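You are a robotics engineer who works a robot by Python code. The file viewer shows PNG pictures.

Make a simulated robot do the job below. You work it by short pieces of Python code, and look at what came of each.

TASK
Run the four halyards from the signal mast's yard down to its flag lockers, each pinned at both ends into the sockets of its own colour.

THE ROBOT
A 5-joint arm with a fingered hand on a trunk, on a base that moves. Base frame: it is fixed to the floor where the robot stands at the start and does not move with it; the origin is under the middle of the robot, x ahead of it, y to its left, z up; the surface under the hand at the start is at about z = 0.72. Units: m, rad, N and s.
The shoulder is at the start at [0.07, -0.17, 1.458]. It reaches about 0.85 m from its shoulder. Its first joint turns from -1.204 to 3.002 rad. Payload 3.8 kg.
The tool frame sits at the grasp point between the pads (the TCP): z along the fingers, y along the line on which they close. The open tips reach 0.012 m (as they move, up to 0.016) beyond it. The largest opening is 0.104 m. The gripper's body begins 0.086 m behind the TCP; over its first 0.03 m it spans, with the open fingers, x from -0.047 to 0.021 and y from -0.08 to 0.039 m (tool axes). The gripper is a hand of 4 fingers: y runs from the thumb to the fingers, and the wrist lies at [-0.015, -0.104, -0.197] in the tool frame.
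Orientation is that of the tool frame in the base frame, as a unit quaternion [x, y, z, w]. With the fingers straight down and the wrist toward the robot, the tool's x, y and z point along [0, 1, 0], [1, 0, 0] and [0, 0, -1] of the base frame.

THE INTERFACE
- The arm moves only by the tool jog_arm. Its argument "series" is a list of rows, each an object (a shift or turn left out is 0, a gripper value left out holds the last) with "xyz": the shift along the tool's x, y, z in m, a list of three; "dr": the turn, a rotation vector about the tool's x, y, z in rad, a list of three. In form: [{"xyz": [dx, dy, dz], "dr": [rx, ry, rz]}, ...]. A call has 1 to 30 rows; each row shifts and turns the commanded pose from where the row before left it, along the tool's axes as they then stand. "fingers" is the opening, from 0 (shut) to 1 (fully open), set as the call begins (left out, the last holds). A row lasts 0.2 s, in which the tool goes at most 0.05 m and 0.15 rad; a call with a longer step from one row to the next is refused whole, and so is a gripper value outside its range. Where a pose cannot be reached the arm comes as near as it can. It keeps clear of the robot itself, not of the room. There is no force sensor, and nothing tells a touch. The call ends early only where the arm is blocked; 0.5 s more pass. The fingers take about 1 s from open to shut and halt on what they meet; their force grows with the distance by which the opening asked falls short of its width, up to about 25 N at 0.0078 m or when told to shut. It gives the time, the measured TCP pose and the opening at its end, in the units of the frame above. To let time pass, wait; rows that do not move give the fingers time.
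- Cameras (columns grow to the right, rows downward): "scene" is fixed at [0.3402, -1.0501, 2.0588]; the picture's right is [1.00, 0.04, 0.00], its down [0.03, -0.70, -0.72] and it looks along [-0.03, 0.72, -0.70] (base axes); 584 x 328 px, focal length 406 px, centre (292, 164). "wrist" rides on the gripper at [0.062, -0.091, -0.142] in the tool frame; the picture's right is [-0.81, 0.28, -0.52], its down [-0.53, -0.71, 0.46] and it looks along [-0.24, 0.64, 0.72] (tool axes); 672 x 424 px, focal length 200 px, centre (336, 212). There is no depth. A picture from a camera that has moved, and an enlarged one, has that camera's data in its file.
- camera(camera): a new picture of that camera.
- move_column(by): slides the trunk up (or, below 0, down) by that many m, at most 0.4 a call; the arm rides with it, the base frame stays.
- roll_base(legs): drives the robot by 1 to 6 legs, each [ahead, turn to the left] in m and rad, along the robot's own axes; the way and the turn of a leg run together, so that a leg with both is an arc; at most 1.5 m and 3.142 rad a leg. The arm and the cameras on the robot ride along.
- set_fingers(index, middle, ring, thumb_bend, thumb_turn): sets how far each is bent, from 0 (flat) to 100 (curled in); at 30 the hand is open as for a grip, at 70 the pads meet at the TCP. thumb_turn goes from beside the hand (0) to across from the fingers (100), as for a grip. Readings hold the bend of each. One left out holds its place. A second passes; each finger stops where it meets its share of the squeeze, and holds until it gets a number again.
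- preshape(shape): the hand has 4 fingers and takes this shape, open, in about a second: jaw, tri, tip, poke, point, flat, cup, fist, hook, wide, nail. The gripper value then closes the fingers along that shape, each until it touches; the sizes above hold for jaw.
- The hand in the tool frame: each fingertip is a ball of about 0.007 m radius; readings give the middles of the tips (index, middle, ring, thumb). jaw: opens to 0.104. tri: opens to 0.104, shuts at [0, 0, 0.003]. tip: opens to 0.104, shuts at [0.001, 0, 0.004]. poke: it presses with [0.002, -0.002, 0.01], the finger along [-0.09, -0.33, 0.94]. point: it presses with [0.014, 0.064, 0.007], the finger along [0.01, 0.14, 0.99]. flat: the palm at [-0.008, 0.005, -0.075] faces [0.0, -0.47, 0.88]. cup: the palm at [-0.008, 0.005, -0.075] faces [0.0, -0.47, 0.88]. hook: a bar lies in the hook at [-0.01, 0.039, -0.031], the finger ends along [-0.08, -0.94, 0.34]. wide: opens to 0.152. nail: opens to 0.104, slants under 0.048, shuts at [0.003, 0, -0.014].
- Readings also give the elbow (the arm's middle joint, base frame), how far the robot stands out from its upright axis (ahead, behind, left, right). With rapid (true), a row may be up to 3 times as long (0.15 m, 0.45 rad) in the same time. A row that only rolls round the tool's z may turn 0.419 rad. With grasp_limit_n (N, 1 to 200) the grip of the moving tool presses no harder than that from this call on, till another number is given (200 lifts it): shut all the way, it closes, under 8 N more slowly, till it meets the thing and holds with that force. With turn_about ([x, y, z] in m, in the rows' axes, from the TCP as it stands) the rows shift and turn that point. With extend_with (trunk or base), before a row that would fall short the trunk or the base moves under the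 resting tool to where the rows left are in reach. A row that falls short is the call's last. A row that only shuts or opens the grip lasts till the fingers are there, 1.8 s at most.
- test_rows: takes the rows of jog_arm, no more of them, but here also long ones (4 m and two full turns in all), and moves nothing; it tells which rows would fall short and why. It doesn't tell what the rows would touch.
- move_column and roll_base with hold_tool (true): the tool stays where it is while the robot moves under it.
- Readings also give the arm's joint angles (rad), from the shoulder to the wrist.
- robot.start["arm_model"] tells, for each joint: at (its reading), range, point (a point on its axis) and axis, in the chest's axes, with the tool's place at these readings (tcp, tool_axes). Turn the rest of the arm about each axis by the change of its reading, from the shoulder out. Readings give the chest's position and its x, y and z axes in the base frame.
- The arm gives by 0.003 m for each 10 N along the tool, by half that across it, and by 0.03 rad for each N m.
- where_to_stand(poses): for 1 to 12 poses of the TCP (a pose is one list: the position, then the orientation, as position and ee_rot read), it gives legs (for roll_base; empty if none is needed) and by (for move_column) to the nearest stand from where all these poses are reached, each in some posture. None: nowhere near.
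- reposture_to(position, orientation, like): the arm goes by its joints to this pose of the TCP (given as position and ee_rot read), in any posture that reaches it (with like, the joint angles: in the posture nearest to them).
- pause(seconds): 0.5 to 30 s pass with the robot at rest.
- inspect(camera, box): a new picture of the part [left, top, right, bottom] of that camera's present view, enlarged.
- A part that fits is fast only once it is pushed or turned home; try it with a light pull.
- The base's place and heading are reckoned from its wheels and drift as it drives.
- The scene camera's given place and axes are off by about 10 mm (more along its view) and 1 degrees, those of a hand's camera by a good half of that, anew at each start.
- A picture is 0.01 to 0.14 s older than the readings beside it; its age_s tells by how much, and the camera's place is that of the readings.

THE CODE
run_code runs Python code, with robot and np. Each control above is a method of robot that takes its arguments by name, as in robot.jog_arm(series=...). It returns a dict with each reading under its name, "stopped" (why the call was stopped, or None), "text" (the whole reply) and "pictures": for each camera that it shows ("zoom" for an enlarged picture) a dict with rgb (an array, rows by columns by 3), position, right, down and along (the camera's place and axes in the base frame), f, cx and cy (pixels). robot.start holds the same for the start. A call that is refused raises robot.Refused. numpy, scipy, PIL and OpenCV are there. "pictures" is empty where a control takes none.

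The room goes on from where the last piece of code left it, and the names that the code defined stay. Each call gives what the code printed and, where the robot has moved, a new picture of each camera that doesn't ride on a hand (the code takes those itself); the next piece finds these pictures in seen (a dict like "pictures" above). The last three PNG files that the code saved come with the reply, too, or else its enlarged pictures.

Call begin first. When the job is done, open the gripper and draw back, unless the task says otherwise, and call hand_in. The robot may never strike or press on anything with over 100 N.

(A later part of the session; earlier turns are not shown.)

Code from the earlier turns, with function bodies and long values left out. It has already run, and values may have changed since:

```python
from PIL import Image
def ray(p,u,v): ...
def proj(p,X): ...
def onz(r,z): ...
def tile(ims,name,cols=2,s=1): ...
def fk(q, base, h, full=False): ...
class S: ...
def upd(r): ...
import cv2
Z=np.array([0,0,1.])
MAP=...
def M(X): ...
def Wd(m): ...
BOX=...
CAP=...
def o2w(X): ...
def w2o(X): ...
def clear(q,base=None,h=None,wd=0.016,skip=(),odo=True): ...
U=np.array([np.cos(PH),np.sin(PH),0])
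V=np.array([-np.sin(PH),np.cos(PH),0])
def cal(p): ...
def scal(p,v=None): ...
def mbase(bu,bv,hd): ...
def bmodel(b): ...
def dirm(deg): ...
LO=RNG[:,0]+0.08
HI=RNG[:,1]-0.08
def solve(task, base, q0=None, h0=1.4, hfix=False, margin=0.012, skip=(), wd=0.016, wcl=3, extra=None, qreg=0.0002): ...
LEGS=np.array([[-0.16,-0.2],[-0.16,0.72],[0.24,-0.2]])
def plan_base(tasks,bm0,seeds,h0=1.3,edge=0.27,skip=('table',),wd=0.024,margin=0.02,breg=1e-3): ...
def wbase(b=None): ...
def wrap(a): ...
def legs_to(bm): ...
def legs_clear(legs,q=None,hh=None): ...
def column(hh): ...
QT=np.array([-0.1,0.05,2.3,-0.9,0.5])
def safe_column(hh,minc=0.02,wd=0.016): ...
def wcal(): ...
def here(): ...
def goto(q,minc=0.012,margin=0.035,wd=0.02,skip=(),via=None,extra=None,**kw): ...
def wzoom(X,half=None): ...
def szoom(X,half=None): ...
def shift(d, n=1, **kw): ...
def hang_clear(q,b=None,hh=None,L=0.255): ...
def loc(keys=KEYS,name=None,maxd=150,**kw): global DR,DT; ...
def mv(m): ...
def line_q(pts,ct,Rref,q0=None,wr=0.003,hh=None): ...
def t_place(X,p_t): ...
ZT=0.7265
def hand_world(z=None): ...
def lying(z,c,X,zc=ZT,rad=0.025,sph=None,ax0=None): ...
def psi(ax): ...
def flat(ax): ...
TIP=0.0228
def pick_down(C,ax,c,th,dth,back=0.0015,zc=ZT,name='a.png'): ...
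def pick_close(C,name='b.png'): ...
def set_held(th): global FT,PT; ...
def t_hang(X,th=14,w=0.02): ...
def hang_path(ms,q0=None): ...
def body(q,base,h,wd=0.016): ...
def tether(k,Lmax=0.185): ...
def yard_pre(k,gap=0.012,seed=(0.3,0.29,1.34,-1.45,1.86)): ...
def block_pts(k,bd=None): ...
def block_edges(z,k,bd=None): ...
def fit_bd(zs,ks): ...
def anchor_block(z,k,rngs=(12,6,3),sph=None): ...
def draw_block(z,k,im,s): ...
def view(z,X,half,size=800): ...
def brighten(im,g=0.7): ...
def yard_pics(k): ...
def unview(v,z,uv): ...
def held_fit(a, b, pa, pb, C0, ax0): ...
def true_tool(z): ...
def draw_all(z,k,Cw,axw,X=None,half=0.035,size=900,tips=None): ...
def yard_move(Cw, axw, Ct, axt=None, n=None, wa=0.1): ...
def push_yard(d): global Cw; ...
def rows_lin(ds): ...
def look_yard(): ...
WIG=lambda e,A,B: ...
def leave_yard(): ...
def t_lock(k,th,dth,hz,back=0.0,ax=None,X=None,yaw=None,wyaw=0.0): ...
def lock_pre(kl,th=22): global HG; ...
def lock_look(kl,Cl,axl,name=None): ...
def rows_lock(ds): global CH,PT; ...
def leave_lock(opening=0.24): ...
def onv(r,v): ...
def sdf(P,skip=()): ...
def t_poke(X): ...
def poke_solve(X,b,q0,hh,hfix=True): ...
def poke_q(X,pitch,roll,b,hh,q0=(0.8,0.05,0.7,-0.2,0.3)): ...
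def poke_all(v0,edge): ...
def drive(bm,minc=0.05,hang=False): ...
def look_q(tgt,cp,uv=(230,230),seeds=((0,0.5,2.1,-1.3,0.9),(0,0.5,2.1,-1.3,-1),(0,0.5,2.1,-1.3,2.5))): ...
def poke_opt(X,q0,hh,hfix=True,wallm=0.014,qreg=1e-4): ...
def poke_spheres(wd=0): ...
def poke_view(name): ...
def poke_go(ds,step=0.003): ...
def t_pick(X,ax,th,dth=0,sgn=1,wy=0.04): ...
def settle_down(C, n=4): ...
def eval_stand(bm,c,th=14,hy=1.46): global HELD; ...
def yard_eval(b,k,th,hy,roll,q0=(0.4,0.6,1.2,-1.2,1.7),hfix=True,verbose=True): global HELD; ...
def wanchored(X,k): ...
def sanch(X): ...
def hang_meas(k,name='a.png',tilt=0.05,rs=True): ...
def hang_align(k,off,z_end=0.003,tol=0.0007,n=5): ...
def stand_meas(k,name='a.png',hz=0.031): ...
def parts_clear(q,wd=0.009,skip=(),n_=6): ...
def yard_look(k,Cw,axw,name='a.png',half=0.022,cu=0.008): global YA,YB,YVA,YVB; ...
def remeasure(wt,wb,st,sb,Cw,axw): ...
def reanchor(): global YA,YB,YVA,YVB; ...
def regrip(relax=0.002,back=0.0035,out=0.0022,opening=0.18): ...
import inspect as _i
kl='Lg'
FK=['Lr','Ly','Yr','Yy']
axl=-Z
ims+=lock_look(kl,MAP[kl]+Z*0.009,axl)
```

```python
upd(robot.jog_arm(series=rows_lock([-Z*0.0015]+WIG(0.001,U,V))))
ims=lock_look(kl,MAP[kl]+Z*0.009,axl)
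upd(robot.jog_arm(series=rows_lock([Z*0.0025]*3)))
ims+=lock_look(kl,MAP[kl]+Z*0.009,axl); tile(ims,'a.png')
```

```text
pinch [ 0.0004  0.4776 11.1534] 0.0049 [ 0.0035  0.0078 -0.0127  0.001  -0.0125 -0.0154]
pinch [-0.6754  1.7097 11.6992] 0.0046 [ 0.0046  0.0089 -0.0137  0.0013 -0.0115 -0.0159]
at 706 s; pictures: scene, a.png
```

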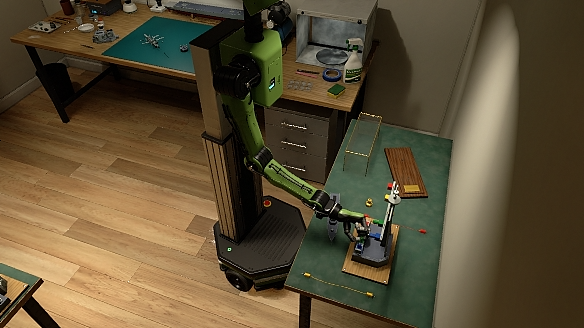

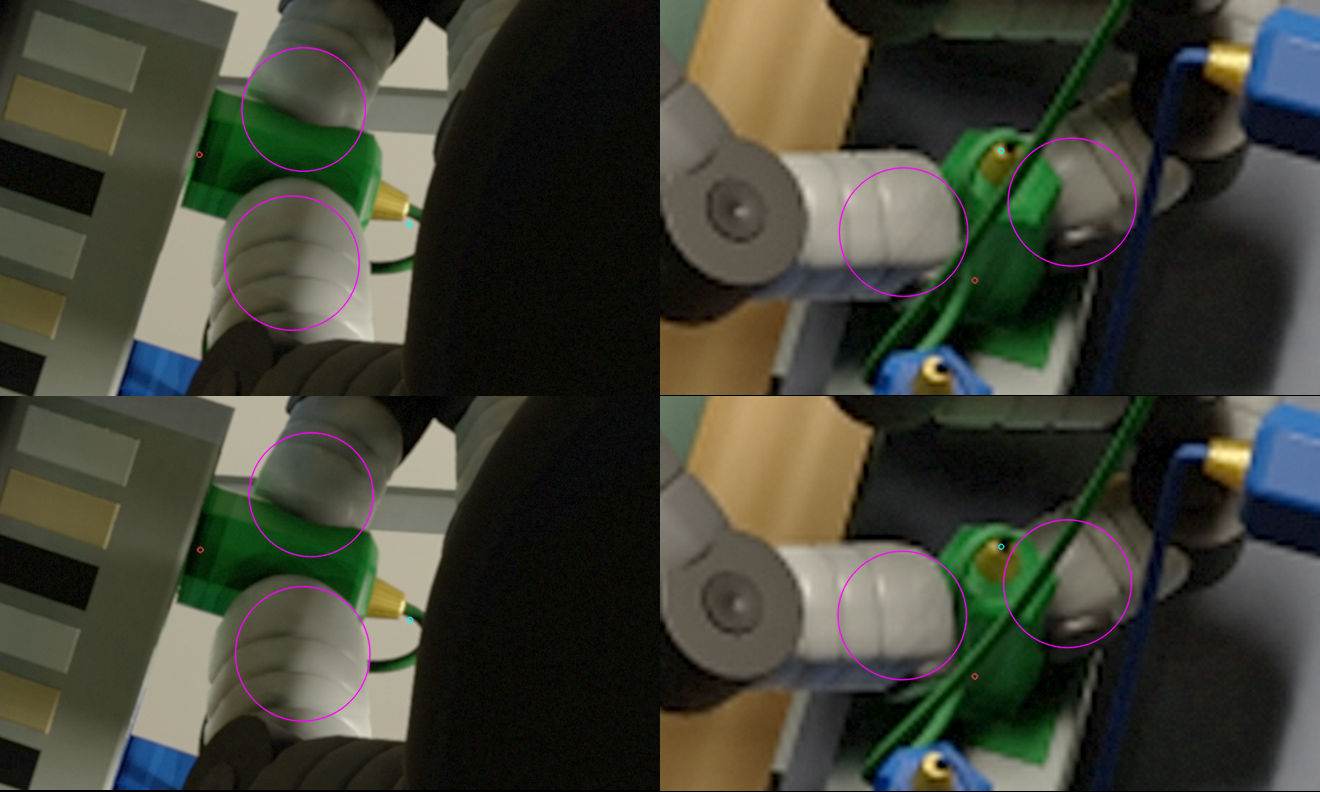

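```python
upd(robot.jog_arm(series=rows_lock([Z*0.002])))
ims=lock_look(kl,MAP[kl]+Z*0.009,axl,'a.png')
```

```text
pinch [ 0.1035 -0.2375 11.2101] 0.0046 [ 0.0046  0.0089 -0.0137  0.0028 -0.0122 -0.0155]
at 707 s; pictures: scene, a.png
```

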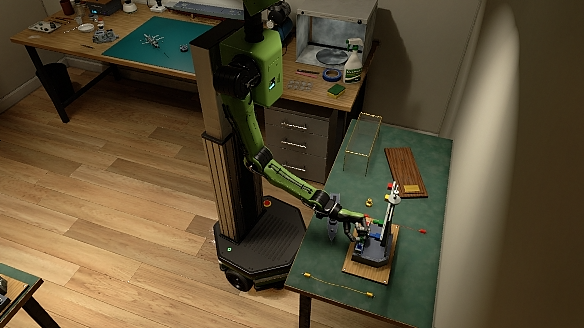

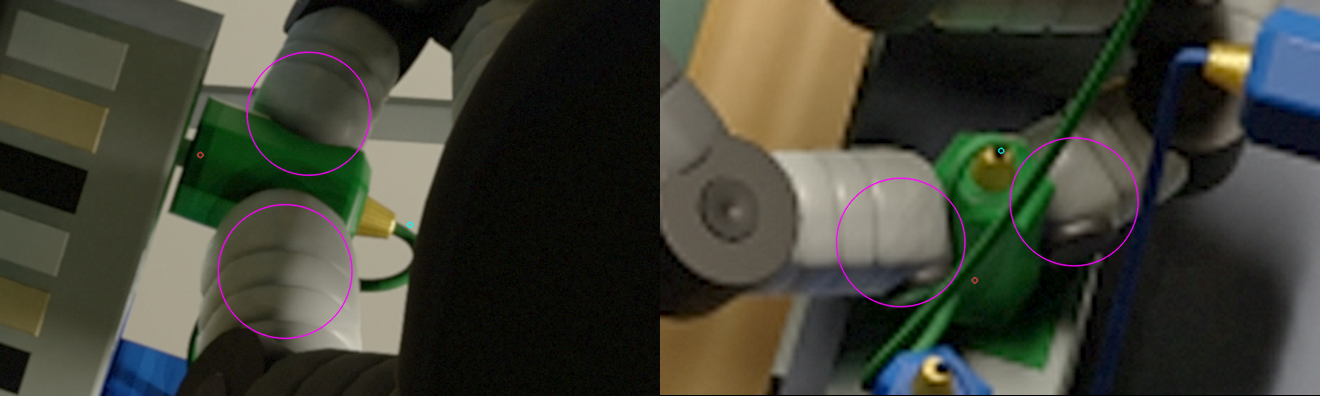

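```python
def gap_look(kl,half=0.016):
    X=MAP[kl]+Z*0.004; a=wzoom(X); v=view(a,X,half,600); return brighten(v['rgb'],0.55)
ims=[gap_look(kl)]
upd(robot.jog_arm(series=rows_lock([-Z*0.002+U*0.0005]))); ims.append(gap_look(kl)); print(M(o2w(S.p)))
upd(robot.jog_arm(series=rows_lock([-Z*0.002]))); ims.append(gap_look(kl)); print(M(o2w(S.p)))
upd(robot.jog_arm(series=rows_lock([-Z*0.002]*3+WIG(0.001,U,V)))); ims.append(gap_look(kl)); print(M(o2w(S.p)))
tile(ims,'a.png')
```

```text
[ 0.0098 -0.0395  0.8026]
[ 0.0111 -0.0389  0.8022]
[ 0.0101 -0.0389  0.7997]
at 711 s; pictures: scene, a.png
```

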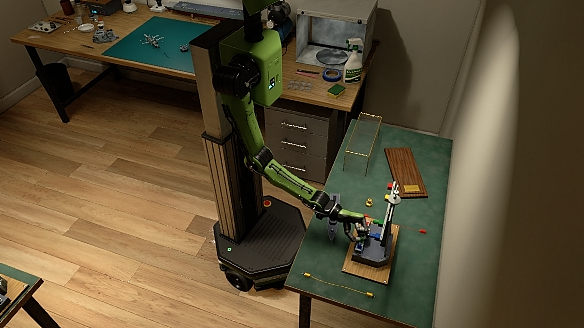

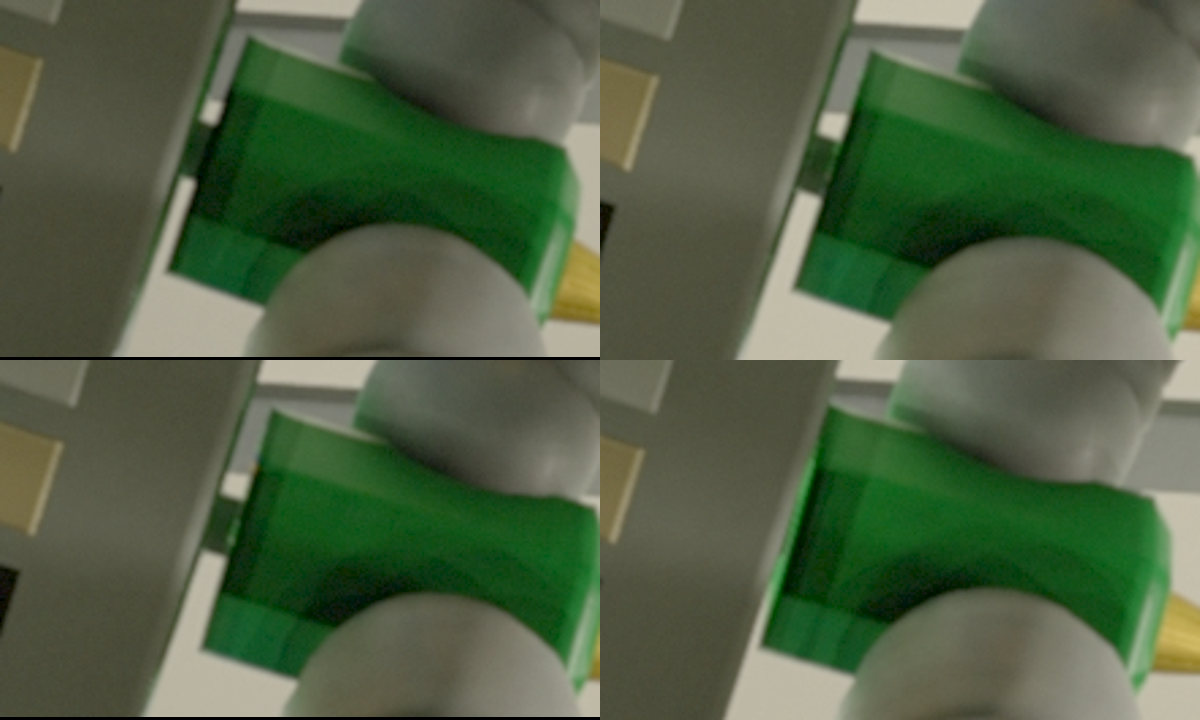

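```python
upd(robot.jog_arm(series=rows_lock([-Z*0.002]+WIG(0.001,U,V)))); ims=[gap_look(kl)]; print(M(o2w(S.p)))
upd(robot.jog_arm(series=rows_lock([Z*0.003]*2))); ims.append(gap_look(kl)); print(M(o2w(S.p)))
upd(robot.jog_arm(series=[{}]*3,fingers=0.22)); ims.append(gap_look(kl)); print(M(o2w(S.p)))
ims+=lock_look(kl,MAP[kl]+Z*0.009,axl)[1:]
tile(ims,'a.png')
```

```text
[ 0.0105 -0.0385  0.7992]
[ 0.0105 -0.0385  0.8   ]
[ 0.0116 -0.0386  0.7991]
pinch [1.8875 2.4168 9.1237] 0.0239 [ 0.0025  0.0194 -0.0138  0.0019 -0.0201 -0.0152]
at 716 s; pictures: scene, a.png
```

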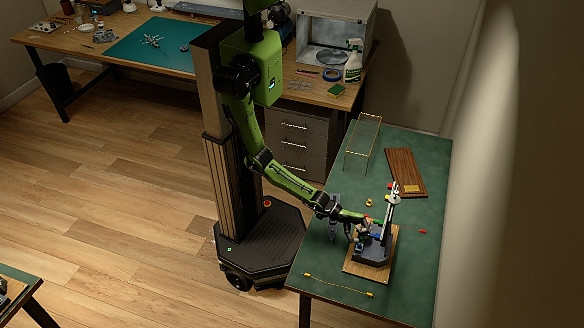

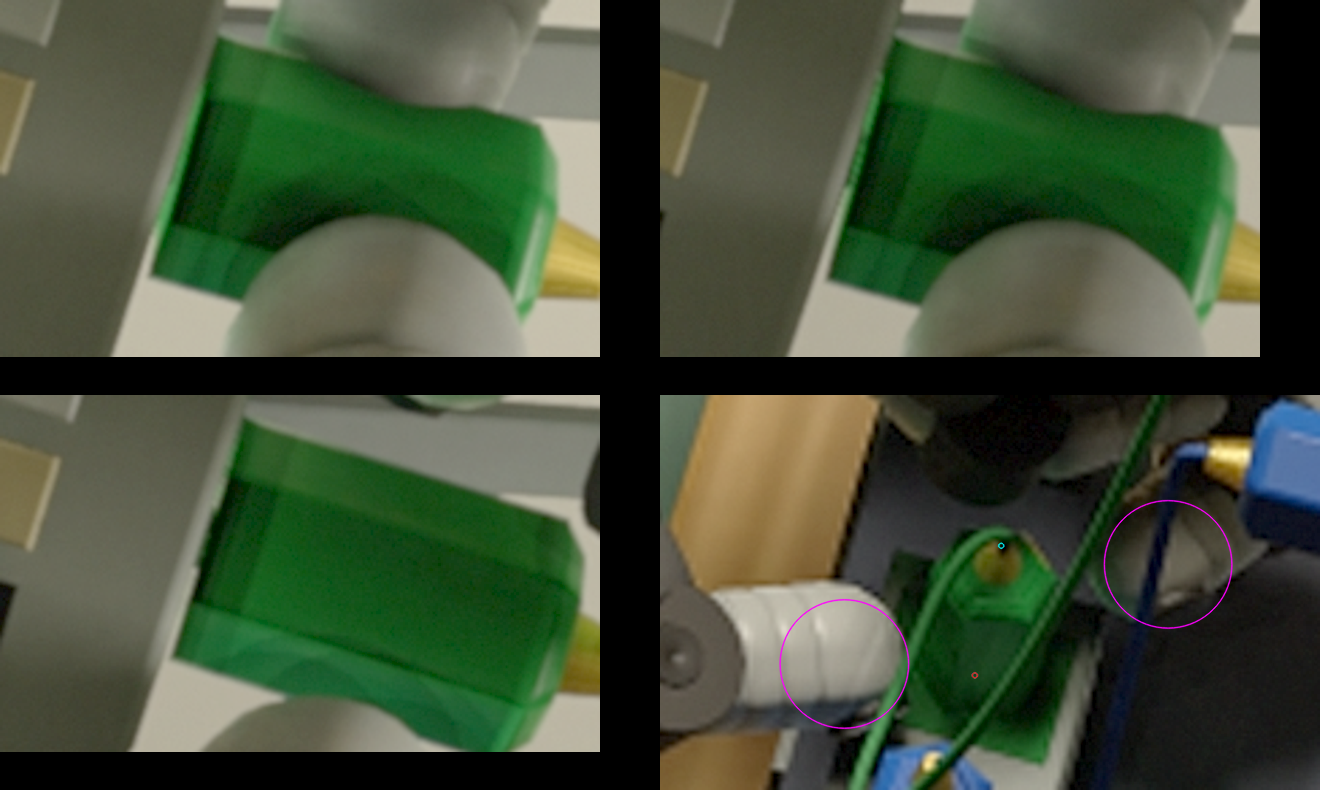

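```python
def leave_lock2(up=0.007):
    p,R=here(); wv=flat(R[:,2]); upd(robot.jog_arm(series=rows_lock([Z*up/2-wv*0.001,Z*up/2-wv*0.003,-wv*0.006+Z*0.002,-wv*0.007+Z*0.002,-wv*0.008+Z*0.002,-wv*0.004-U*0.012+Z*0.004,-U*0.02+Z*0.006,-U*0.01+Z*0.006])))
leave_lock2()
print(M(o2w(S.p)),parts_clear(S.q,wd=0.024))
CAP['plugLg']=([0,-0.03,0.795],[0,-0.03,0.813],0.007)
a=wzoom(MAP['Lg']+Z*0.012-V*0.015); b=szoom(MAP['Lg']+Z*0.02,20)
tile([brighten(x['rgb'],0.6) for x in (a,b)],'a.png',cols=2)
```

```text
[-0.0495 -0.0143  0.8277] [('lockL', 4, 0.037), ('boatmast', 23, 0.043), ('lockR', 0, 0.049), ('deck', 4, 0.059), ('railL', 4, 0.061), ('boatsup', 15, 0.066)]
at 718 s; pictures: scene, a.png
```

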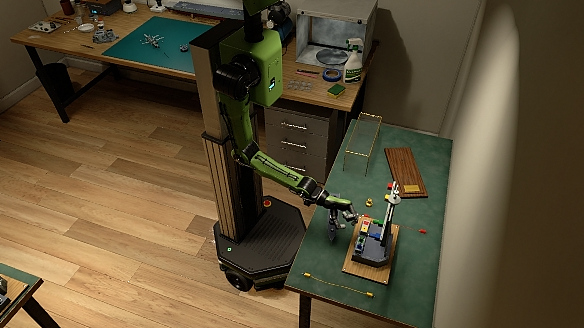

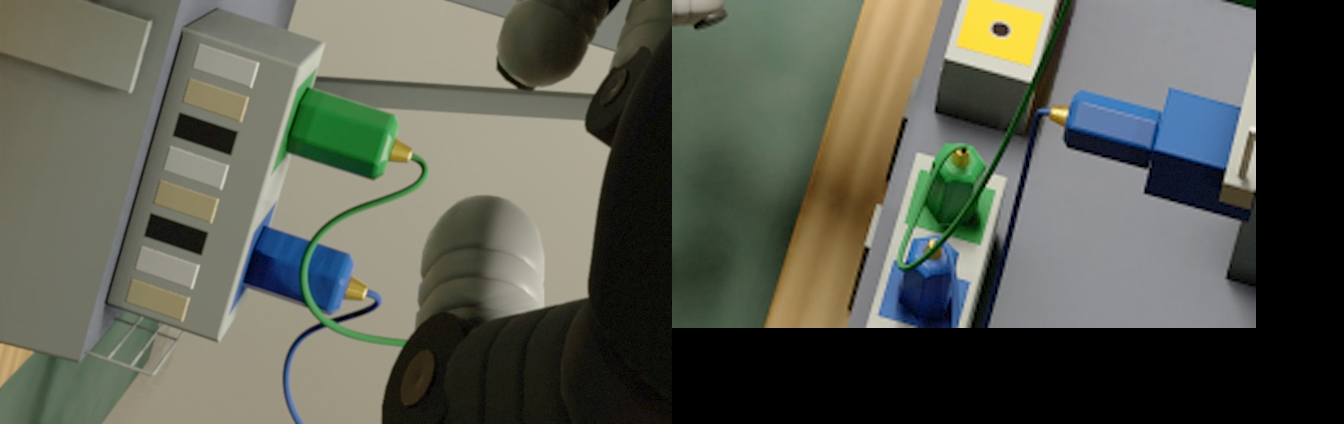

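```python
safe_column(1.46,wd=0.024)
CAP['cordg2']=([0.006,-0.064,0.835],[-0.012,-0.052,0.803],0.003)
print(LEGS)
Xf=Wd([-0.158,-0.197,ZT]); Xr=Wd([0.078,-0.197,ZT])
zf=szoom(Xf,24); zr=szoom(Xr,24)
Cf,Rf=lying(zf,'y',Xf,ax0=dirm(178)); Cr,Rr=lying(zr,'y',Xr,ax0=dirm(0))
axf=flat(Rf[:,0]); axr=flat(Rr[:,0])
HELD=False
for nm,C_,ax_,sg,bms in [('front+',Cf,axf,1,[(-0.06,-0.68,118),(-0.3,-0.68,80),(-0.15,-0.7,100)]),('front-',Cf,axf,-1,[(-0.56,0.1,11),(-0.56,0.1,-30),(-0.6,0.2,-30)]),('rear+',Cr,axr,1,[(-0.49,0.445,-11.5),(-0.5,0.2,-30)])]:
    for bm0 in bms:
        for sd in ([0.3,0.3,1.2,-1.0,1.0],[0.3,0.8,1.0,-1.1,1.9],[0,0.1,1.3,-0.5,-0.5]):
            bm,res,cst=plan_base([t_pick(C_+0.001*Z,ax_,15,2,sg)],bm0,[sd],h0=1.2)
            print(nm,bm0,'->',bm.round(3),res,cst)
```

```text
[[-0.16 -0.2 ]
 [-0.16  0.72]
 [ 0.24 -0.2 ]]
lying [-0.1557 -0.1975  0.7265] 179.9 0.118
lying [ 0.0773 -0.1966  0.7265] 0.2 0.101
front+ (-0.06, -0.68, 118) -> [ -0.121  -0.74  117.827] [(array([ 0.0034,  0.1374,  1.3073, -0.5933,  0.6386]), np.float64(1.332), 0.0, (0.0644, 'board', 20), (109, 48))] 0.0001
front+ (-0.06, -0.68, 118) -> [ -0.212  -0.689 122.661] [(array([-0.2634,  0.3213,  1.3871, -0.456 ,  0.8471]), np.float64(1.362), 0.0001, (0.0667, 'board', 20), (106, 49))] 0.0003
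front+ (-0.06, -0.68, 118) -> [ -0.119  -0.74  117.491] [(array([ 0.008 ,  0.1291,  1.3067, -0.5949,  0.6304]), np.float64(1.331), 0.0, (0.0643, 'board', 20), (109, 48))] 0.0001
front+ (-0.3, -0.68, 80) -> [ -0.165  -0.704 103.859] [(array([ 0.0019, -0.0238,  1.3346, -0.6249,  0.3155]), np.float64(1.332), 0.0, (0.067, 'board', 20), (105, 49))] 0.0005
front+ (-0.3, -0.68, 80) -> [ -0.295  -0.56  114.374] [(array([-0.5115,  0.2866,  1.4504, -0.2467,  0.7389]), np.float64(1.386), 0.0, (0.067, 'board', 20), (105, 49))] 0.0007
front+ (-0.3, -0.68, 80) -> [-0.165 -0.703 99.969] [(array([ 0.032 , -0.08  ,  1.2871, -0.611 ,  0.2294]), np.float64(1.334), 0.0, (0.067, 'board', 20), (105, 49))] 0.0004
front+ (-0.15, -0.7, 100) -> [ -0.164  -0.71  106.37 ] [(array([ 0.0042,  0.0137,  1.3036, -0.596 ,  0.3729]), np.float64(1.34), 0.0, (0.067, 'board', 20), (105, 49))] 0.0002
front+ (-0.15, -0.7, 100) -> [ -0.224  -0.673 120.485] [(array([-0.2593,  0.289 ,  1.3353, -0.4013,  0.7873]), np.float64(1.377), 0.0, (0.067, 'board', 20), (105, 49))] 0.0004
front+ (-0.15, -0.7, 100) -> [ -0.164  -0.71  106.367] [(array([ 0.0047,  0.0136,  1.3034, -0.5961,  0.3729]), np.float64(1.34), 0.0, (0.067, 'board', 20), (105, 49))] 0.0002
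front- (-0.56, 0.1, 11) -> [-0.494  0.337 11.233] [(array([-0.0892,  0.6414,  0.9405, -1.1685,  1.6406]), np.float64(1.351), 0.0001, (0.0507, 'plugLb', 26), (-106, 49))] 0.0009
front- (-0.56, 0.1, 11) -> [-0.494  0.291 17.478] [(array([-0.1668,  0.5965,  0.926 , -1.1536,  1.7772]), np.float64(1.381), 0.0, (0.0506, 'plugLb', 26), (-106, 49))] 0.0009
front- (-0.56, 0.1, 11) -> [ -0.491   0.496 -48.266] [(array([ 0.5622,  0.0219,  0.7991,  0.6481, -1.9107]), np.float64(1.005), 0.0558, (0.0624, 'boat', 23), (-48, -25))] 0.0559
front- (-0.56, 0.1, -30) -> [-0.494  0.411  1.507] [(array([ 0.0806,  0.7011,  0.9735, -1.2285,  1.395 ]), np.float64(1.285), 0.0, (0.0506, 'plugLb', 26), (-106, 49))] 0.0011
front- (-0.56, 0.1, -30) -> [-0.494  0.41   1.523] [(array([ 0.0802,  0.701 ,  0.9736, -1.2285,  1.3955]), np.float64(1.285), 0.0, (0.0506, 'plugLb', 26), (-106, 49))] 0.0011
front- (-0.56, 0.1, -30) -> [-0.494  0.411  1.511] [(array([ 0.0805,  0.7011,  0.9735, -1.2285,  1.3951]), np.float64(1.285), 0.0, (0.0506, 'plugLb', 26), (-106, 49))] 0.0011
front- (-0.6, 0.2, -30) -> [-0.494  0.419  0.672] [(array([ 0.1039,  0.7067,  0.9656, -1.229 ,  1.3679]), np.float64(1.278), 0.0, (0.0506, 'plugLb', 26), (-106, 49))] 0.0011
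front- (-0.6, 0.2, -30) -> [-0.494  0.419  0.662] [(array([ 0.1043,  0.7068,  0.9655, -1.229 ,  1.3676]), np.float64(1.277), 0.0, (0.0506, 'plugLb', 26), (-106, 49))] 0.0011
front- (-0.6, 0.2, -30) -> [-0.494  0.419  0.66 ] [(array([ 0.1043,  0.7068,  0.9655, -1.229 ,  1.3675]), np.float64(1.277), 0.0, (0.0506, 'plugLb', 26), (-106, 49))] 0.0011
rear+ (-0.49, 0.445, -11.5) -> [-0.494  0.281  3.535] [(array([ 0.2409,  0.6043,  1.304 , -1.1279,  1.4932]), np.float64(1.176), 0.0115, (-0.0157, 'cordb', 25), (-53, 48))] 0.017
rear+ (-0.49, 0.445, -11.5) -> [-0.494  0.275  4.077] [(array([ 0.2258,  0.6092,  1.3246, -1.1412,  1.5096]), np.float64(1.176), 0.0115, (-0.0157, 'cordb', 25), (-53, 48))] 0.017
rear+ (-0.49, 0.445, -11.5) -> [-0.494  0.275  4.083] [(array([ 0.2256,  0.6093,  1.3245, -1.1411,  1.5098]), np.float64(1.176), 0.0115, (-0.0157, 'cordb', 25), (-53, 48))] 0.017
rear+ (-0.5, 0.2, -30) -> [-0.494  0.287  2.71 ] [(array([ 0.2629,  0.5967,  1.2837, -1.1178,  1.4691]), np.float64(1.175), 0.0115, (-0.0157, 'cordb', 25), (-53, 48))] 0.017
rear+ (-0.5, 0.2, -30) -> [-0.493  0.512 17.93 ] [(array([ 0.674 ,  1.073 ,  0.4523, -1.1009,  1.5852]), np.float64(1.03), 0.0179, (-0.016, 'cordg', 28), (-91, 42))] 0.0286
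rear+ (-0.5, 0.2, -30) -> [-0.494  0.278  3.576] [(array([ 0.238 ,  0.6047,  1.319 , -1.1408,  1.4954]), np.float64(1.174), 0.0115, (-0.0157, 'cordb', 25), (-53, 48))] 0.017
at 720 s; pictures: scene, 1109_zoom.png, 1110_zoom.png
```

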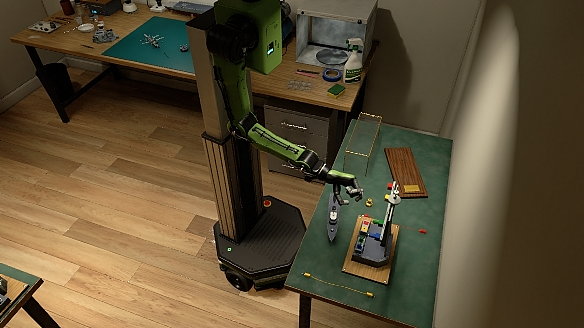

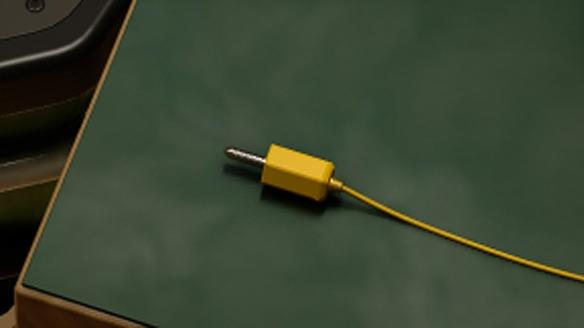

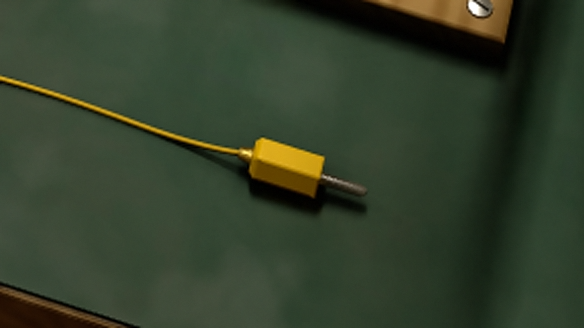

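```python
print(S.r['text'][:1500])
sc=scal(robot.camera(camera='scene')['pictures']['scene']) if True else None
for px,z in [((35,283),0.74),((0,263),0.74),((3,310),0.74),((45,327),0.0),((303,327),0.0),((200,327),0),((100,327),0)]:
    print(px,z,M(onz(ray(sc,*px),z)))
print('cam',M(sc['position']))
im=sc['rgb'].copy(); im=cv2.resize(im,None,fx=2,fy=2,interpolation=cv2.INTER_CUBIC)
for bm in [(-0.5625,0.245),(-0.62,-0.45),(-0.25,-0.64)]:
    pts=np.array([proj(sc,Wd([bm[0]+0.33*np.cos(t),bm[1]+0.33*np.sin(t),0.0]))*2 for t in np.linspace(0,6.3,40)]).astype(np.int32); cv2.polylines(im,[pts],True,(255,0,255),1)
Image.fromarray(im).save('a.png')
```

```text
clock: 720.0
position: [0.5251, -0.1036, 0.968]
ee_rot: [0.454, 0.695, -0.298, 0.471]
width: 0.0239
shape: nail
bend: [71.0, 93.0, 95.0, 50.0, 100.0]
fingertips: [[0.0025, 0.0194, -0.0138], [-0.009, -0.0042, -0.046], [-0.0255, -0.0069, -0.0555], [0.0019, -0.0201, -0.0152]]
joint angles: [-0.089, -0.087, 0.0, 1.536, 0.0, -0.178, -1.41]
elbow: [0.1091, 0.1399, 1.1179]
trunk travel left (down, up): [-0.911, 0.029]
robot x, y, heading: [0.1108, 0.3001, -0.482]
stands out: [0.57, 0.272, 0.309, 0.309]
chest position: [0.112, 0.2966, 1.4587]
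chest axes: [[0.8862, -0.4633, -0.0001], [0.4633, 0.8862, 0.0002], [0.0, -0.0002, 1.0]]
(35, 283) 0.74 [-1.0633 -0.5658  0.74  ]
(0, 263) 0.74 [-1.2494 -0.5451  0.74  ]
(3, 310) 0.74 [-1.0882 -0.6826  0.74  ]
(45, 327) 0.0 [-1.4508 -0.5252  0.    ]
(303, 327) 0.0 [-0.1985 -0.0751  0.    ]
(200, 327) 0 [-0.6986 -0.2548  0.    ]
(100, 327) 0 [-1.184  -0.4293  0.    ]
cam [ 0.0568 -0.9587  2.0604]
at 720 s; pictures: a.png
```

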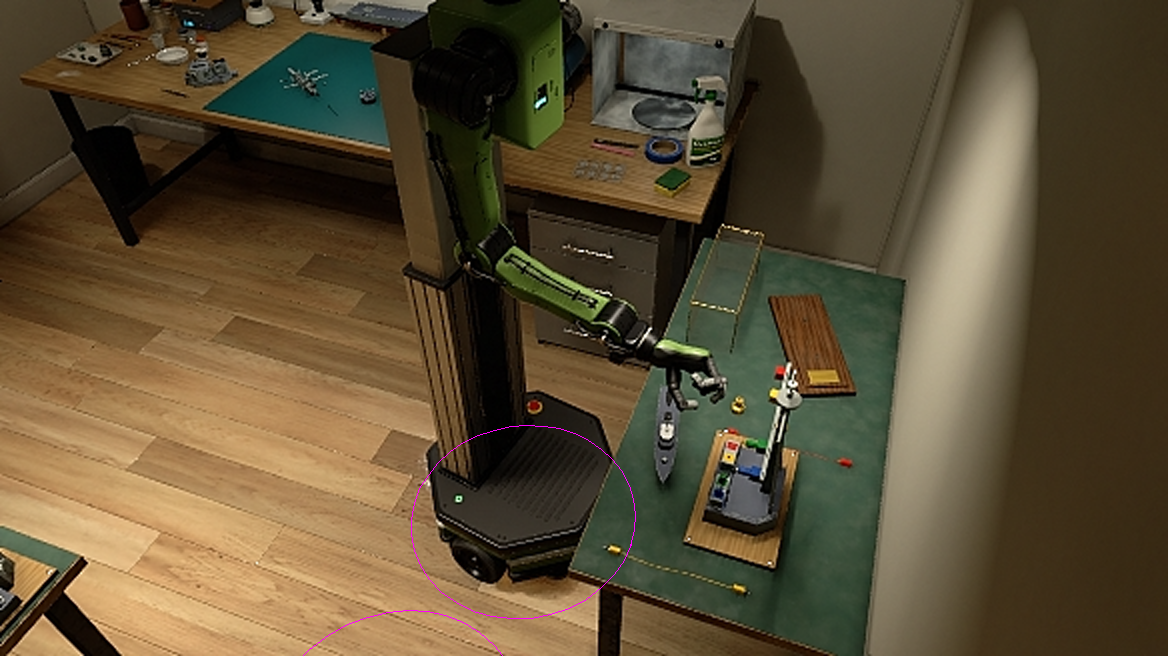

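```python
goto(QT,wd=0.024)
print(legs_clear([[0,-1.4]]))
legs=legs_to([-0.62,-0.05,-95]); print(legs,legs_clear(legs))
drive([-0.62,-0.05,-95])
for cp in ([-0.62,-0.4,1.2],[-0.7,-0.4,1.25]):
    q=look_q(Wd([-0.3,-0.65,0.2]),Wd(cp),uv=(250,212)); p,R=fk(q,wbase(),S.h); print(q,clear(q,wd=0.022),M(p))
```

```text
path (0.0676, 'Yy', 4)
at [-0.0817  0.0021  1.1787] q err [-0.001  0.001  0.002  0.001 -0.004] h 1.4586 w 0.0239
(0.203, 'mtop', 1)
[[0, -1.5851437150865997], [0.3004450096772626, 0], [0, 0.10901110879702536]] (0.2075, 'mtop', 1)
[[0.0, -1.585], [0.3, 0.0], [0.0, 0.109]] (0.2075, 'mtop', 1) 
[ -0.617   -0.0418 -94.4909]
[-0.0305 -0.13    2.126  -1.8046  0.3396] (0.6021, 'table', 33) [-0.7345 -0.4195  1.022 ]
[-0.0168 -0.13    2.273  -1.96    0.5073] (0.6026, 'table', 33) [-0.7341 -0.4078  1.0643]
at 732 s; pictures: scene
```

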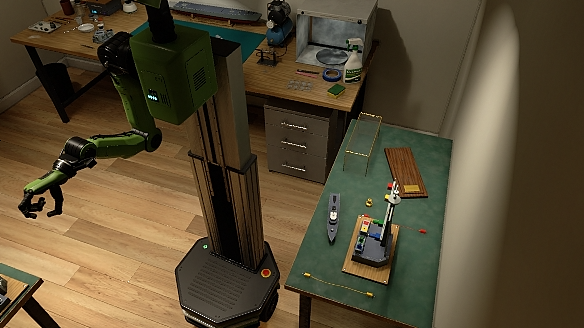

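```python
BOX['table2']=([-2.5,-1.3,0.0],[-1.04,-0.5,0.95]); BOX['wallR']=([-3,-2,0],[1,-1.09,3])
q=np.array([0.0,-0.05,2.1,-1.6,0.3]); print(clear(q,wd=0.024),M(fk(q,wbase(),S.h)[0]))
goto(q,wd=0.024,minc=0.05)
w=wcal(); im=brighten(robot.camera(camera='wrist')['pictures']['wrist']['rgb'],0.6); w=cal(robot.camera(camera='wrist')['pictures']['wrist'])
im=cv2.resize(im,None,fx=2,fy=2,interpolation=cv2.INTER_CUBIC)
for bm in [(-0.62,-0.45),(-0.25,-0.64)]:
    pts=np.array([proj(w,w2o(Wd([bm[0]+0.35*np.cos(t),bm[1]+0.35*np.sin(t),0.0])))*2 for t in np.linspace(0,6.3,40)]).astype(np.int32); cv2.polylines(im,[pts],True,(255,0,255),1)
Image.fromarray(im).save('a.png')
```

```text
(0.2353, 'table2', 18) [-0.7743 -0.47    1.0305]
path (0.2348, 'table2', 18)
at [-0.7742 -0.4684  1.0307] q err [-0.003 -0.001  0.003  0.001 -0.003] h 1.4582 w 0.0239
at 735 s; pictures: scene, a.png
```

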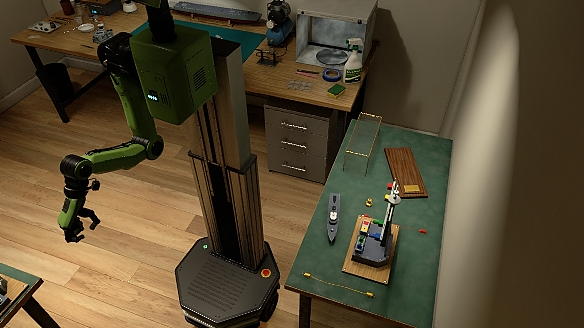

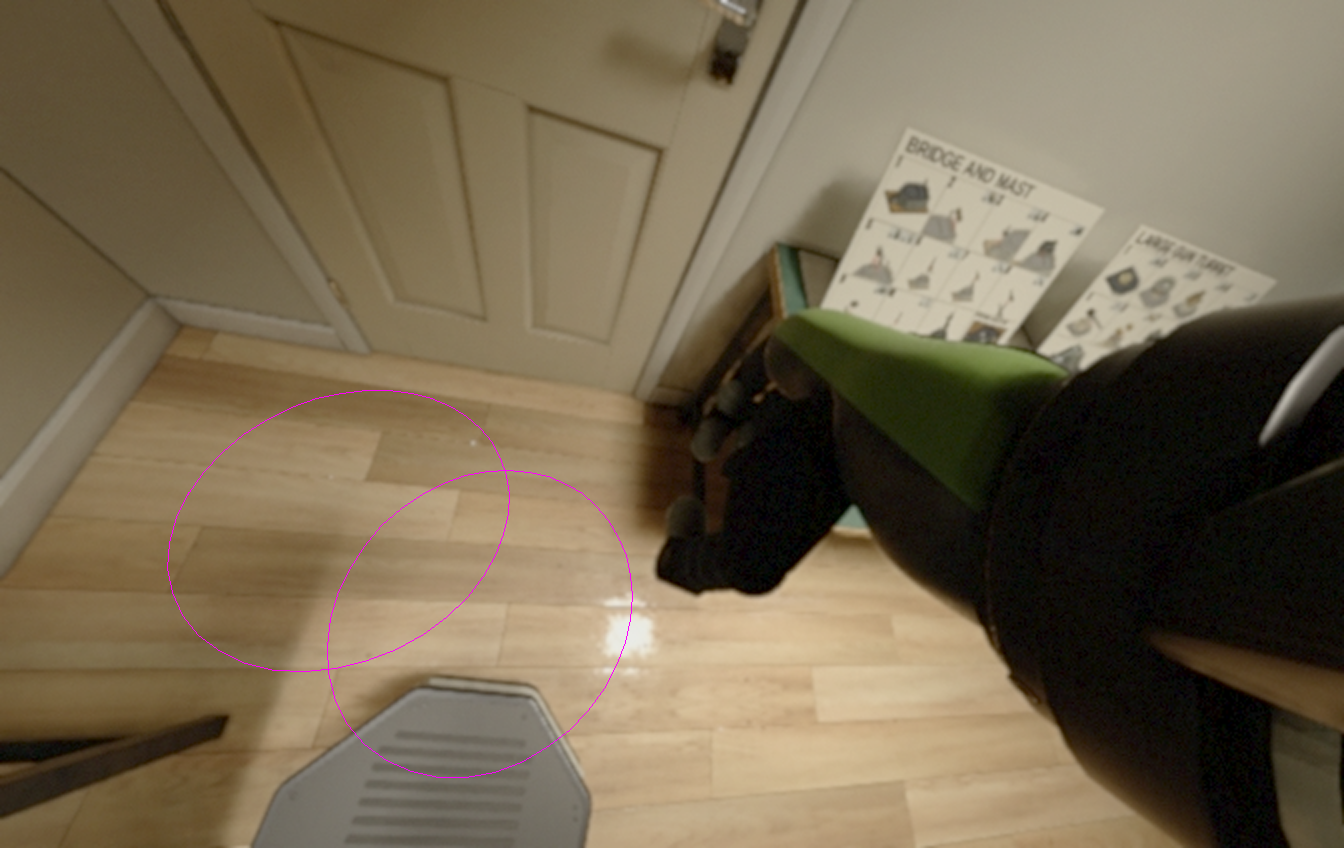

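```python
goto(QT,wd=0.024,minc=0.05)
BY=[-0.27,-0.625,116]
q,hh,e=solve(t_pick(Cf+0.001*Z,axf,15,2),mbase(*BY),[-0.3,0.3,1.4,-0.4,0.8],h0=1.36); print(q,hh,e,clear(q,mbase(*BY),hh,0.024,('table',),False))
def legs_via(bms,signs):
    b=wbase().copy(); legs=[]
    for bm,sg in zip(bms,signs):
        t=Wd([bm[0],bm[1],0])[:2]; d=t-b[:2]; a=np.arctan2(sg*d[1],sg*d[0]); legs+=[[0,float(wrap(a-b[2]))],[float(sg*np.linalg.norm(d)),0]]; b=np.r_[t,a]
    if len(bms[-1])==3: legs.append([0,float(wrap(mbase(*bms[-1])[2]-b[2]))])
    return legs
legs=legs_via([(-0.60,-0.47)],[-1]); print(legs,legs_clear(legs))
```

```text
path (0.2349, 'table2', 18)
at [-0.8099 -0.5476  1.1771] q err [ 0.004  0.002 -0.003 -0.002  0.001] h 1.4584 w 0.0239
[-0.3211  0.2674  1.2726 -0.2652  0.7389] 1.4042992855562004 0.001920316736404495 (0.0677, 'board', 20)
[[0, -3.020913962667956], [-0.4285320077045339, 0]] (0.2447, 'table2', 10)
at 738 s; pictures: scene
```

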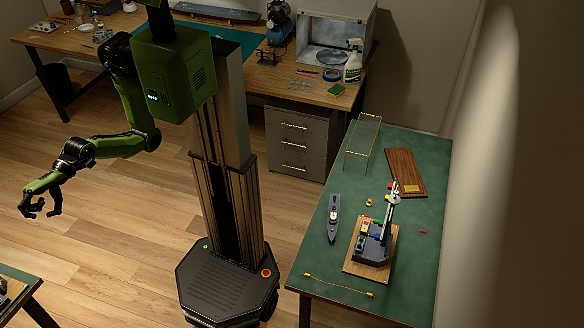

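```python
for hd in (110,114,118,122):
    for uv in ((-0.27,-0.625),(-0.25,-0.62),(-0.23,-0.64)):
        b=mbase(*uv,hd); q,hh,e=solve(t_pick(Cf+0.001*Z,axf,15,2),b,[-0.3,0.3,1.4,-0.4,0.8],h0=1.36); print(uv,hd,q,round(hh,3),round(e,4))
r=upd(robot.roll_base(legs=legs)); print(bmodel(wbase()),r['stopped'])
```

```text
(-0.27, -0.625) 110 [-0.1813  0.1757  1.0568 -0.1735  0.6025] 1.435 0.0038
(-0.25, -0.62) 110 [-0.1716  0.1421  1.0467 -0.1706  0.5566] 1.438 0.0027
(-0.23, -0.64) 110 [-0.0714  0.115   0.9098 -0.1325  0.5198] 1.448 0.0023
(-0.27, -0.625) 114 [-0.2673  0.2323  1.1851 -0.2251  0.6882] 1.418 0.0025
(-0.25, -0.62) 114 [-0.2487  0.1942  1.1611 -0.216   0.6374] 1.424 0.0017
(-0.23, -0.64) 114 [-0.1362  0.1617  0.9976 -0.1628  0.5951] 1.44 0.0016
(-0.27, -0.625) 118 [-0.3882  0.3133  1.3907 -0.3244  0.8013] 1.384 0.0015
(-0.25, -0.62) 118 [-0.533   0.4062  1.884  -0.6796  0.9001] 1.278 0.0015
(-0.23, -0.64) 118 [-0.4073  0.3092  1.6847 -0.5982  0.7939] 1.319 0.0015
(-0.27, -0.625) 122 [-0.1794  0.2647  0.7768  0.0819  0.7786] 1.47 0.0015
(-0.25, -0.62) 122 [-0.1774  0.2378  0.7906  0.0821  0.7737] 1.47 0.0016
(-0.23, -0.64) 122 [-0.5654  0.5473  2.0819 -0.876   1.0902] 1.219 0.0015
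[-0.5855 -0.4566 94.3674] None
at 748 s; pictures: scene
```

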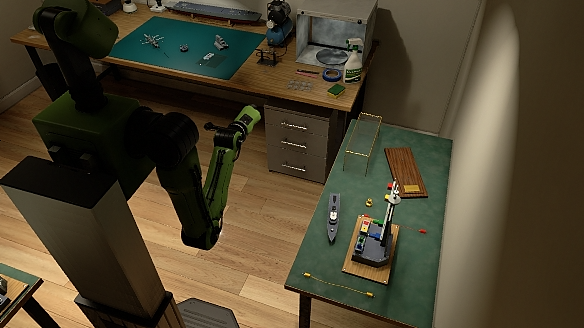

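```python
BY=[-0.24,-0.63,116.5]
q,hh,e=solve(t_pick(Cf+0.001*Z,axf,15,2),mbase(*BY),[-0.3,0.3,1.4,-0.4,0.8],h0=1.36,wcl=0); print(q,hh,e)
legs=legs_via([BY],[-1]); print(legs,legs_clear(legs))
r=upd(robot.roll_base(legs=legs)); print(bmodel(wbase()),r['stopped'])
Image.fromarray(robot.camera(camera='wrist')['pictures']['wrist']['rgb']).save('b.png')
```

```text
[-0.3153  0.2362  1.3506 -0.3452  0.6994] 1.3888269176367436 4.357794002293733e-05
[[0, 1.0294205388822188], [-0.3865493899441523, 0], [0, -0.6431333311051568]] (0.3311, 'plugYb', 30)
[ -0.2367  -0.6319 116.0755] None
at 755 s; pictures: scene, b.png
```

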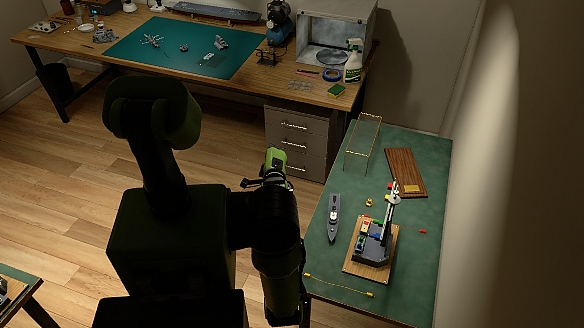

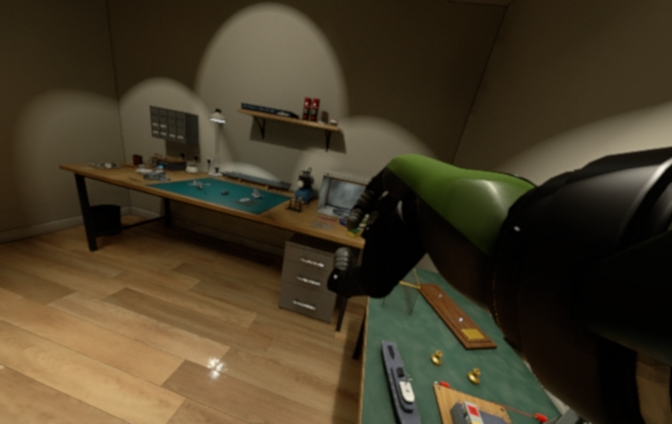

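```python
cands=[]
for cp in ([-0.2,-0.25,1.08],[-0.22,-0.2,1.1],[-0.16,-0.28,1.1]):
    q=look_q(Wd([0.02,0.08,0.87]),Wd(cp)); p,R=fk(q,wbase(),S.h); print(q,clear(q,wd=0.024),M(p)); cands.append(q)
q=cands[0]
if clear(q,wd=0.024)[0]>0.08:
    goto(q,wd=0.024,minc=0.07,margin=0.08)
    obs=loc(FK,'a.png'); print(len(obs),bmodel(wbase()))
    Image.fromarray(robot.camera(camera='wrist')['pictures']['wrist']['rgb']).save('b.png')
```

```text
[-0.093   0.3782  2.0605 -1.226  -1.2134] (0.171, 'plugYg', 10) [-0.137  -0.0556  1.0582]
[ 0.0755  0.3717  1.9278 -1.3284 -1.1234] (0.1751, 'disc', 10) [-0.1341 -0.0172  1.0653]
[-0.2078  0.4227  2.1963 -1.2239 -1.2412] (0.1753, 'plugYb', 10) [-0.1295 -0.0865  1.0726]
path (0.171, 'plugYg', 10)
at [-0.1395 -0.057   1.0573] q err [-0.     -0.0032 -0.0025  0.006   0.0004] h 1.4583 w 0.0239
localize ['Lr', 'Ly', 'Yr', 'Yy'] shift [  9.9348  35.9814   0.078  -40.6175] res px [ 0.4 -0.   0.5  0.2 -0.7 -0.5 -0.5  0. ] base [ -0.2625  -0.66   113.801 ]
4 [ -0.2625  -0.66   113.801 ]
at 762 s; pictures: scene, a.png, b.png
```

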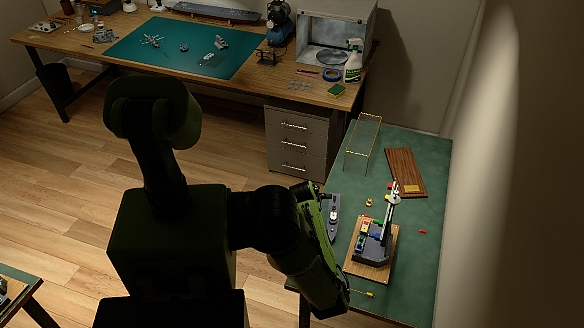

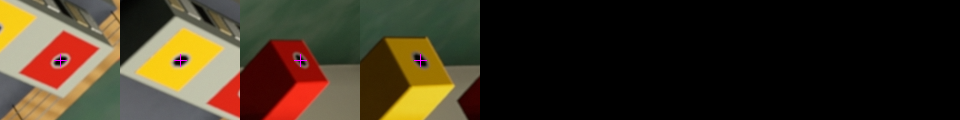

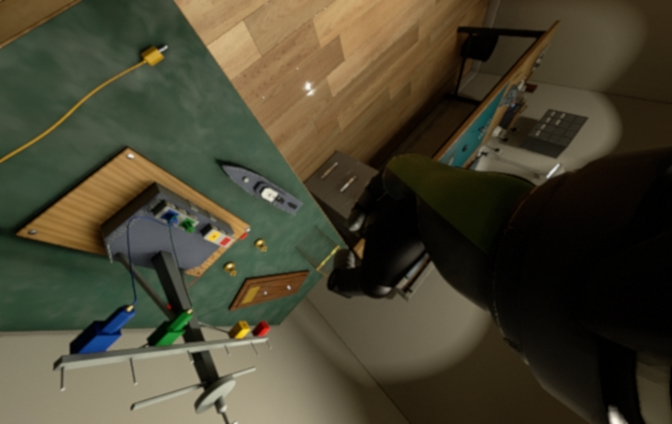

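```python
z=wzoom(Cf); r_=lying(z,'y',Cf,ax0=axf); 
bm=bmodel(wbase())
for dh in (0,2,4,6):
    b=mbase(bm[0],bm[1],bm[2]+dh); q,hh,e=solve(t_pick(Cf+0.001*Z,axf,15,1),b,[-0.3,0.3,1.4,-0.4,0.8],h0=1.36,wcl=0); print(dh,q,round(hh,3),round(e,4),clear(q,b,hh,0.024,('table',),False))
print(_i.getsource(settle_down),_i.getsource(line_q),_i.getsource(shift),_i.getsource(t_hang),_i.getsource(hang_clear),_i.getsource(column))
```

```text
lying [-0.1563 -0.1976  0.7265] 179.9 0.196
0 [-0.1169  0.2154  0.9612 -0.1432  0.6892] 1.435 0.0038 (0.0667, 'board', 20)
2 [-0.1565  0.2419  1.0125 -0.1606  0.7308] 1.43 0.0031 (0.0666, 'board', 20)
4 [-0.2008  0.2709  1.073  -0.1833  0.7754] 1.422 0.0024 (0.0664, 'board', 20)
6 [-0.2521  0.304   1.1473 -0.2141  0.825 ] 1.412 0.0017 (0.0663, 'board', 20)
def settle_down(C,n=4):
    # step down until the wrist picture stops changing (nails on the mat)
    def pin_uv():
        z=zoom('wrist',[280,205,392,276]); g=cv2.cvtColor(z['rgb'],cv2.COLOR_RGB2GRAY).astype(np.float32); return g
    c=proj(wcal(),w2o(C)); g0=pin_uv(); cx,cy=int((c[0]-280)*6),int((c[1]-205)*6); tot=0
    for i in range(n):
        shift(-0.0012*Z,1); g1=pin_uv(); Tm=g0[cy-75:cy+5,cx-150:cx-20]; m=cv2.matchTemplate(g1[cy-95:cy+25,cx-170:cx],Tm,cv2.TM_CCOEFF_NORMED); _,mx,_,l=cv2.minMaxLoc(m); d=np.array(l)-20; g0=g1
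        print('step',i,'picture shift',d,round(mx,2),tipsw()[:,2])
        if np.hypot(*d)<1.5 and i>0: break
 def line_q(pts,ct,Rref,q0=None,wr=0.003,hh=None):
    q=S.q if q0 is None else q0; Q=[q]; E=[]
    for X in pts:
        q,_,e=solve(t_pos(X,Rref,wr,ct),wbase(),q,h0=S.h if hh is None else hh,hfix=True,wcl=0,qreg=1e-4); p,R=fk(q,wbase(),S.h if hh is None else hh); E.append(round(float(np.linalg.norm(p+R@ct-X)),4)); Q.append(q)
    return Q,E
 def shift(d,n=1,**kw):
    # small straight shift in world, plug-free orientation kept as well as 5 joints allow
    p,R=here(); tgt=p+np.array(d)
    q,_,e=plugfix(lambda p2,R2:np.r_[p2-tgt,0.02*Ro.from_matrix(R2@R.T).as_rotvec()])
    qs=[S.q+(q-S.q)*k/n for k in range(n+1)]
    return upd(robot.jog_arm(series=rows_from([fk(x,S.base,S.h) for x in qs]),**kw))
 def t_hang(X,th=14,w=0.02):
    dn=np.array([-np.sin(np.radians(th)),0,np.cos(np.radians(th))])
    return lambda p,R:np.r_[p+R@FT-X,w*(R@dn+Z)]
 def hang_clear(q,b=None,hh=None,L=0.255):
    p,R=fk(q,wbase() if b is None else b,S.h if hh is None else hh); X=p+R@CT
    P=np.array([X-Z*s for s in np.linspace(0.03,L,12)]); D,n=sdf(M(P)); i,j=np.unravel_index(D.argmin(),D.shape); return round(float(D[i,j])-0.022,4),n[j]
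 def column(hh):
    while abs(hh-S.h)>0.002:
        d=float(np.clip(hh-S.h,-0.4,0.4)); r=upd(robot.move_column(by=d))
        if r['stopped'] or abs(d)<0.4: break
at 762 s; pictures: 1140_zoom.png
```

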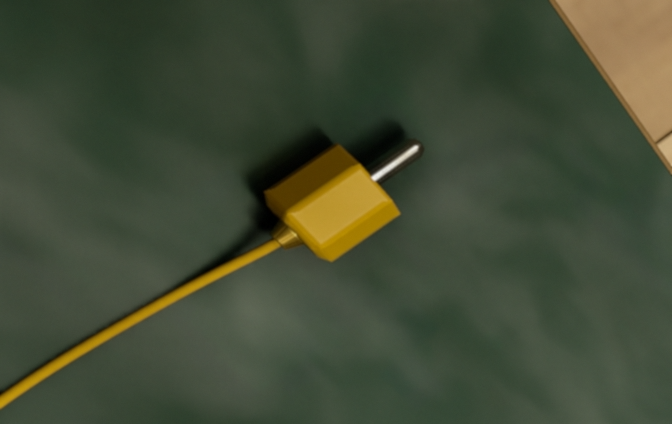

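```python
for fw in (0,0.03):
  for dh in (7,9,11,13,15):
    b=mbase(bm[0]+fw*np.cos(np.radians(bm[2])),bm[1]+fw*np.sin(np.radians(bm[2])),bm[2]+dh); q,hh,e=solve(t_pick(Cf+0.001*Z,axf,15,0.5),b,[-0.3,0.3,1.4,-0.4,0.8],h0=1.34,wcl=0); print(fw,dh,q,round(hh,3),round(e,4),clear(q,b,hh,0.024,('table',),False))
print(LO,HI)
```

```text
0 7 [-0.2926  0.3281  1.2159 -0.2434  0.8685] 1.4 0.0016 (0.0659, 'board', 20)
0 9 [-0.3681  0.3804  1.3435 -0.3065  0.9395] 1.378 0.0007 (0.0658, 'board', 20)
0 11 [-0.4233  0.4255  1.4043 -0.3166  1.0147] 1.366 0.0 (0.0651, 'board', 20)
0 13 [-0.1623  0.3197  0.7418  0.0929  0.9025] 1.46 0.0 (0.0649, 'board', 20)
0 15 [-0.1277  0.3234  0.6172  0.1768  0.915 ] 1.47 0.0006 (0.0649, 'board', 20)
0.03 7 [-0.5706  0.5062  1.773  -0.5363  1.0566] 1.295 0.0002 (0.0658, 'board', 20)
0.03 9 [-0.401   0.3633  1.2702 -0.1883  0.9318] 1.398 0.0 (0.0649, 'board', 20)
0.03 11 [-0.1821  0.2952  0.7206  0.1434  0.862 ] 1.469 0.0 (0.0649, 'board', 20)
0.03 13 [-0.1946  0.3091  0.7011  0.1687  0.8881] 1.47 0.0009 (0.0649, 'board', 20)
0.03 15 [-0.2122  0.3235  0.6917  0.1887  0.9153] 1.47 0.0019 (0.0648, 'board', 20)
[-0.75  -0.13   0.25  -1.96  -2.922] [2.8871 2.4856 2.4333 1.9271 2.922 ]
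at 762 s; pictures: none, as the robot has not moved
```

```python
print(legs_clear([[0,0.183]]))
upd(robot.roll_base(legs=[[0,0.183]])); print(bmodel(wbase()))
obs=loc(FK,'a.png')
z=wzoom(Cf); C,Rp=lying(z,'y',Cf,ax0=axf); ax=flat(Rp[:,0])
q,hh,e=solve(t_pick(C+0.001*Z,ax,15,1),wbase(),[-0.4,0.4,1.4,-0.3,1.0],h0=1.36,wcl=0); print(q,hh,e)
qg=q; hg=hh
qh,_,e=solve(t_pick(C+0.06*Z,ax,15,8),wbase(),q,h0=hg,hfix=True,wcl=0); print(qh,e,clear(qh,wd=0.026),clear(qh,h=hg,wd=0.026))
```

```text
(0.1796, 'plugYb', 10)
[ -0.262   -0.6602 124.3296]
localize ['Lr', 'Ly', 'Yr', 'Yy'] shift [0.2212 0.0586 0.087  2.1576] res px [ 0.1  0.1  0.2  0.5 -0.5 -0.9 -0.2 -0.1] base [ -0.2608  -0.6609 124.4533]
lying [-0.1562 -0.1979  0.7265] -179.8 0.372
[-0.4126  0.4158  1.4064 -0.3323  0.9892] 1.3663623895134818 7.606967086950296e-06
[-0.5217  0.5193  1.6818 -0.5108  1.103 ] 8.93795021818367e-06 (0.1233, 'plugYb', 22) (0.0586, 'table', 10)
at 763 s; pictures: scene, a.png
```

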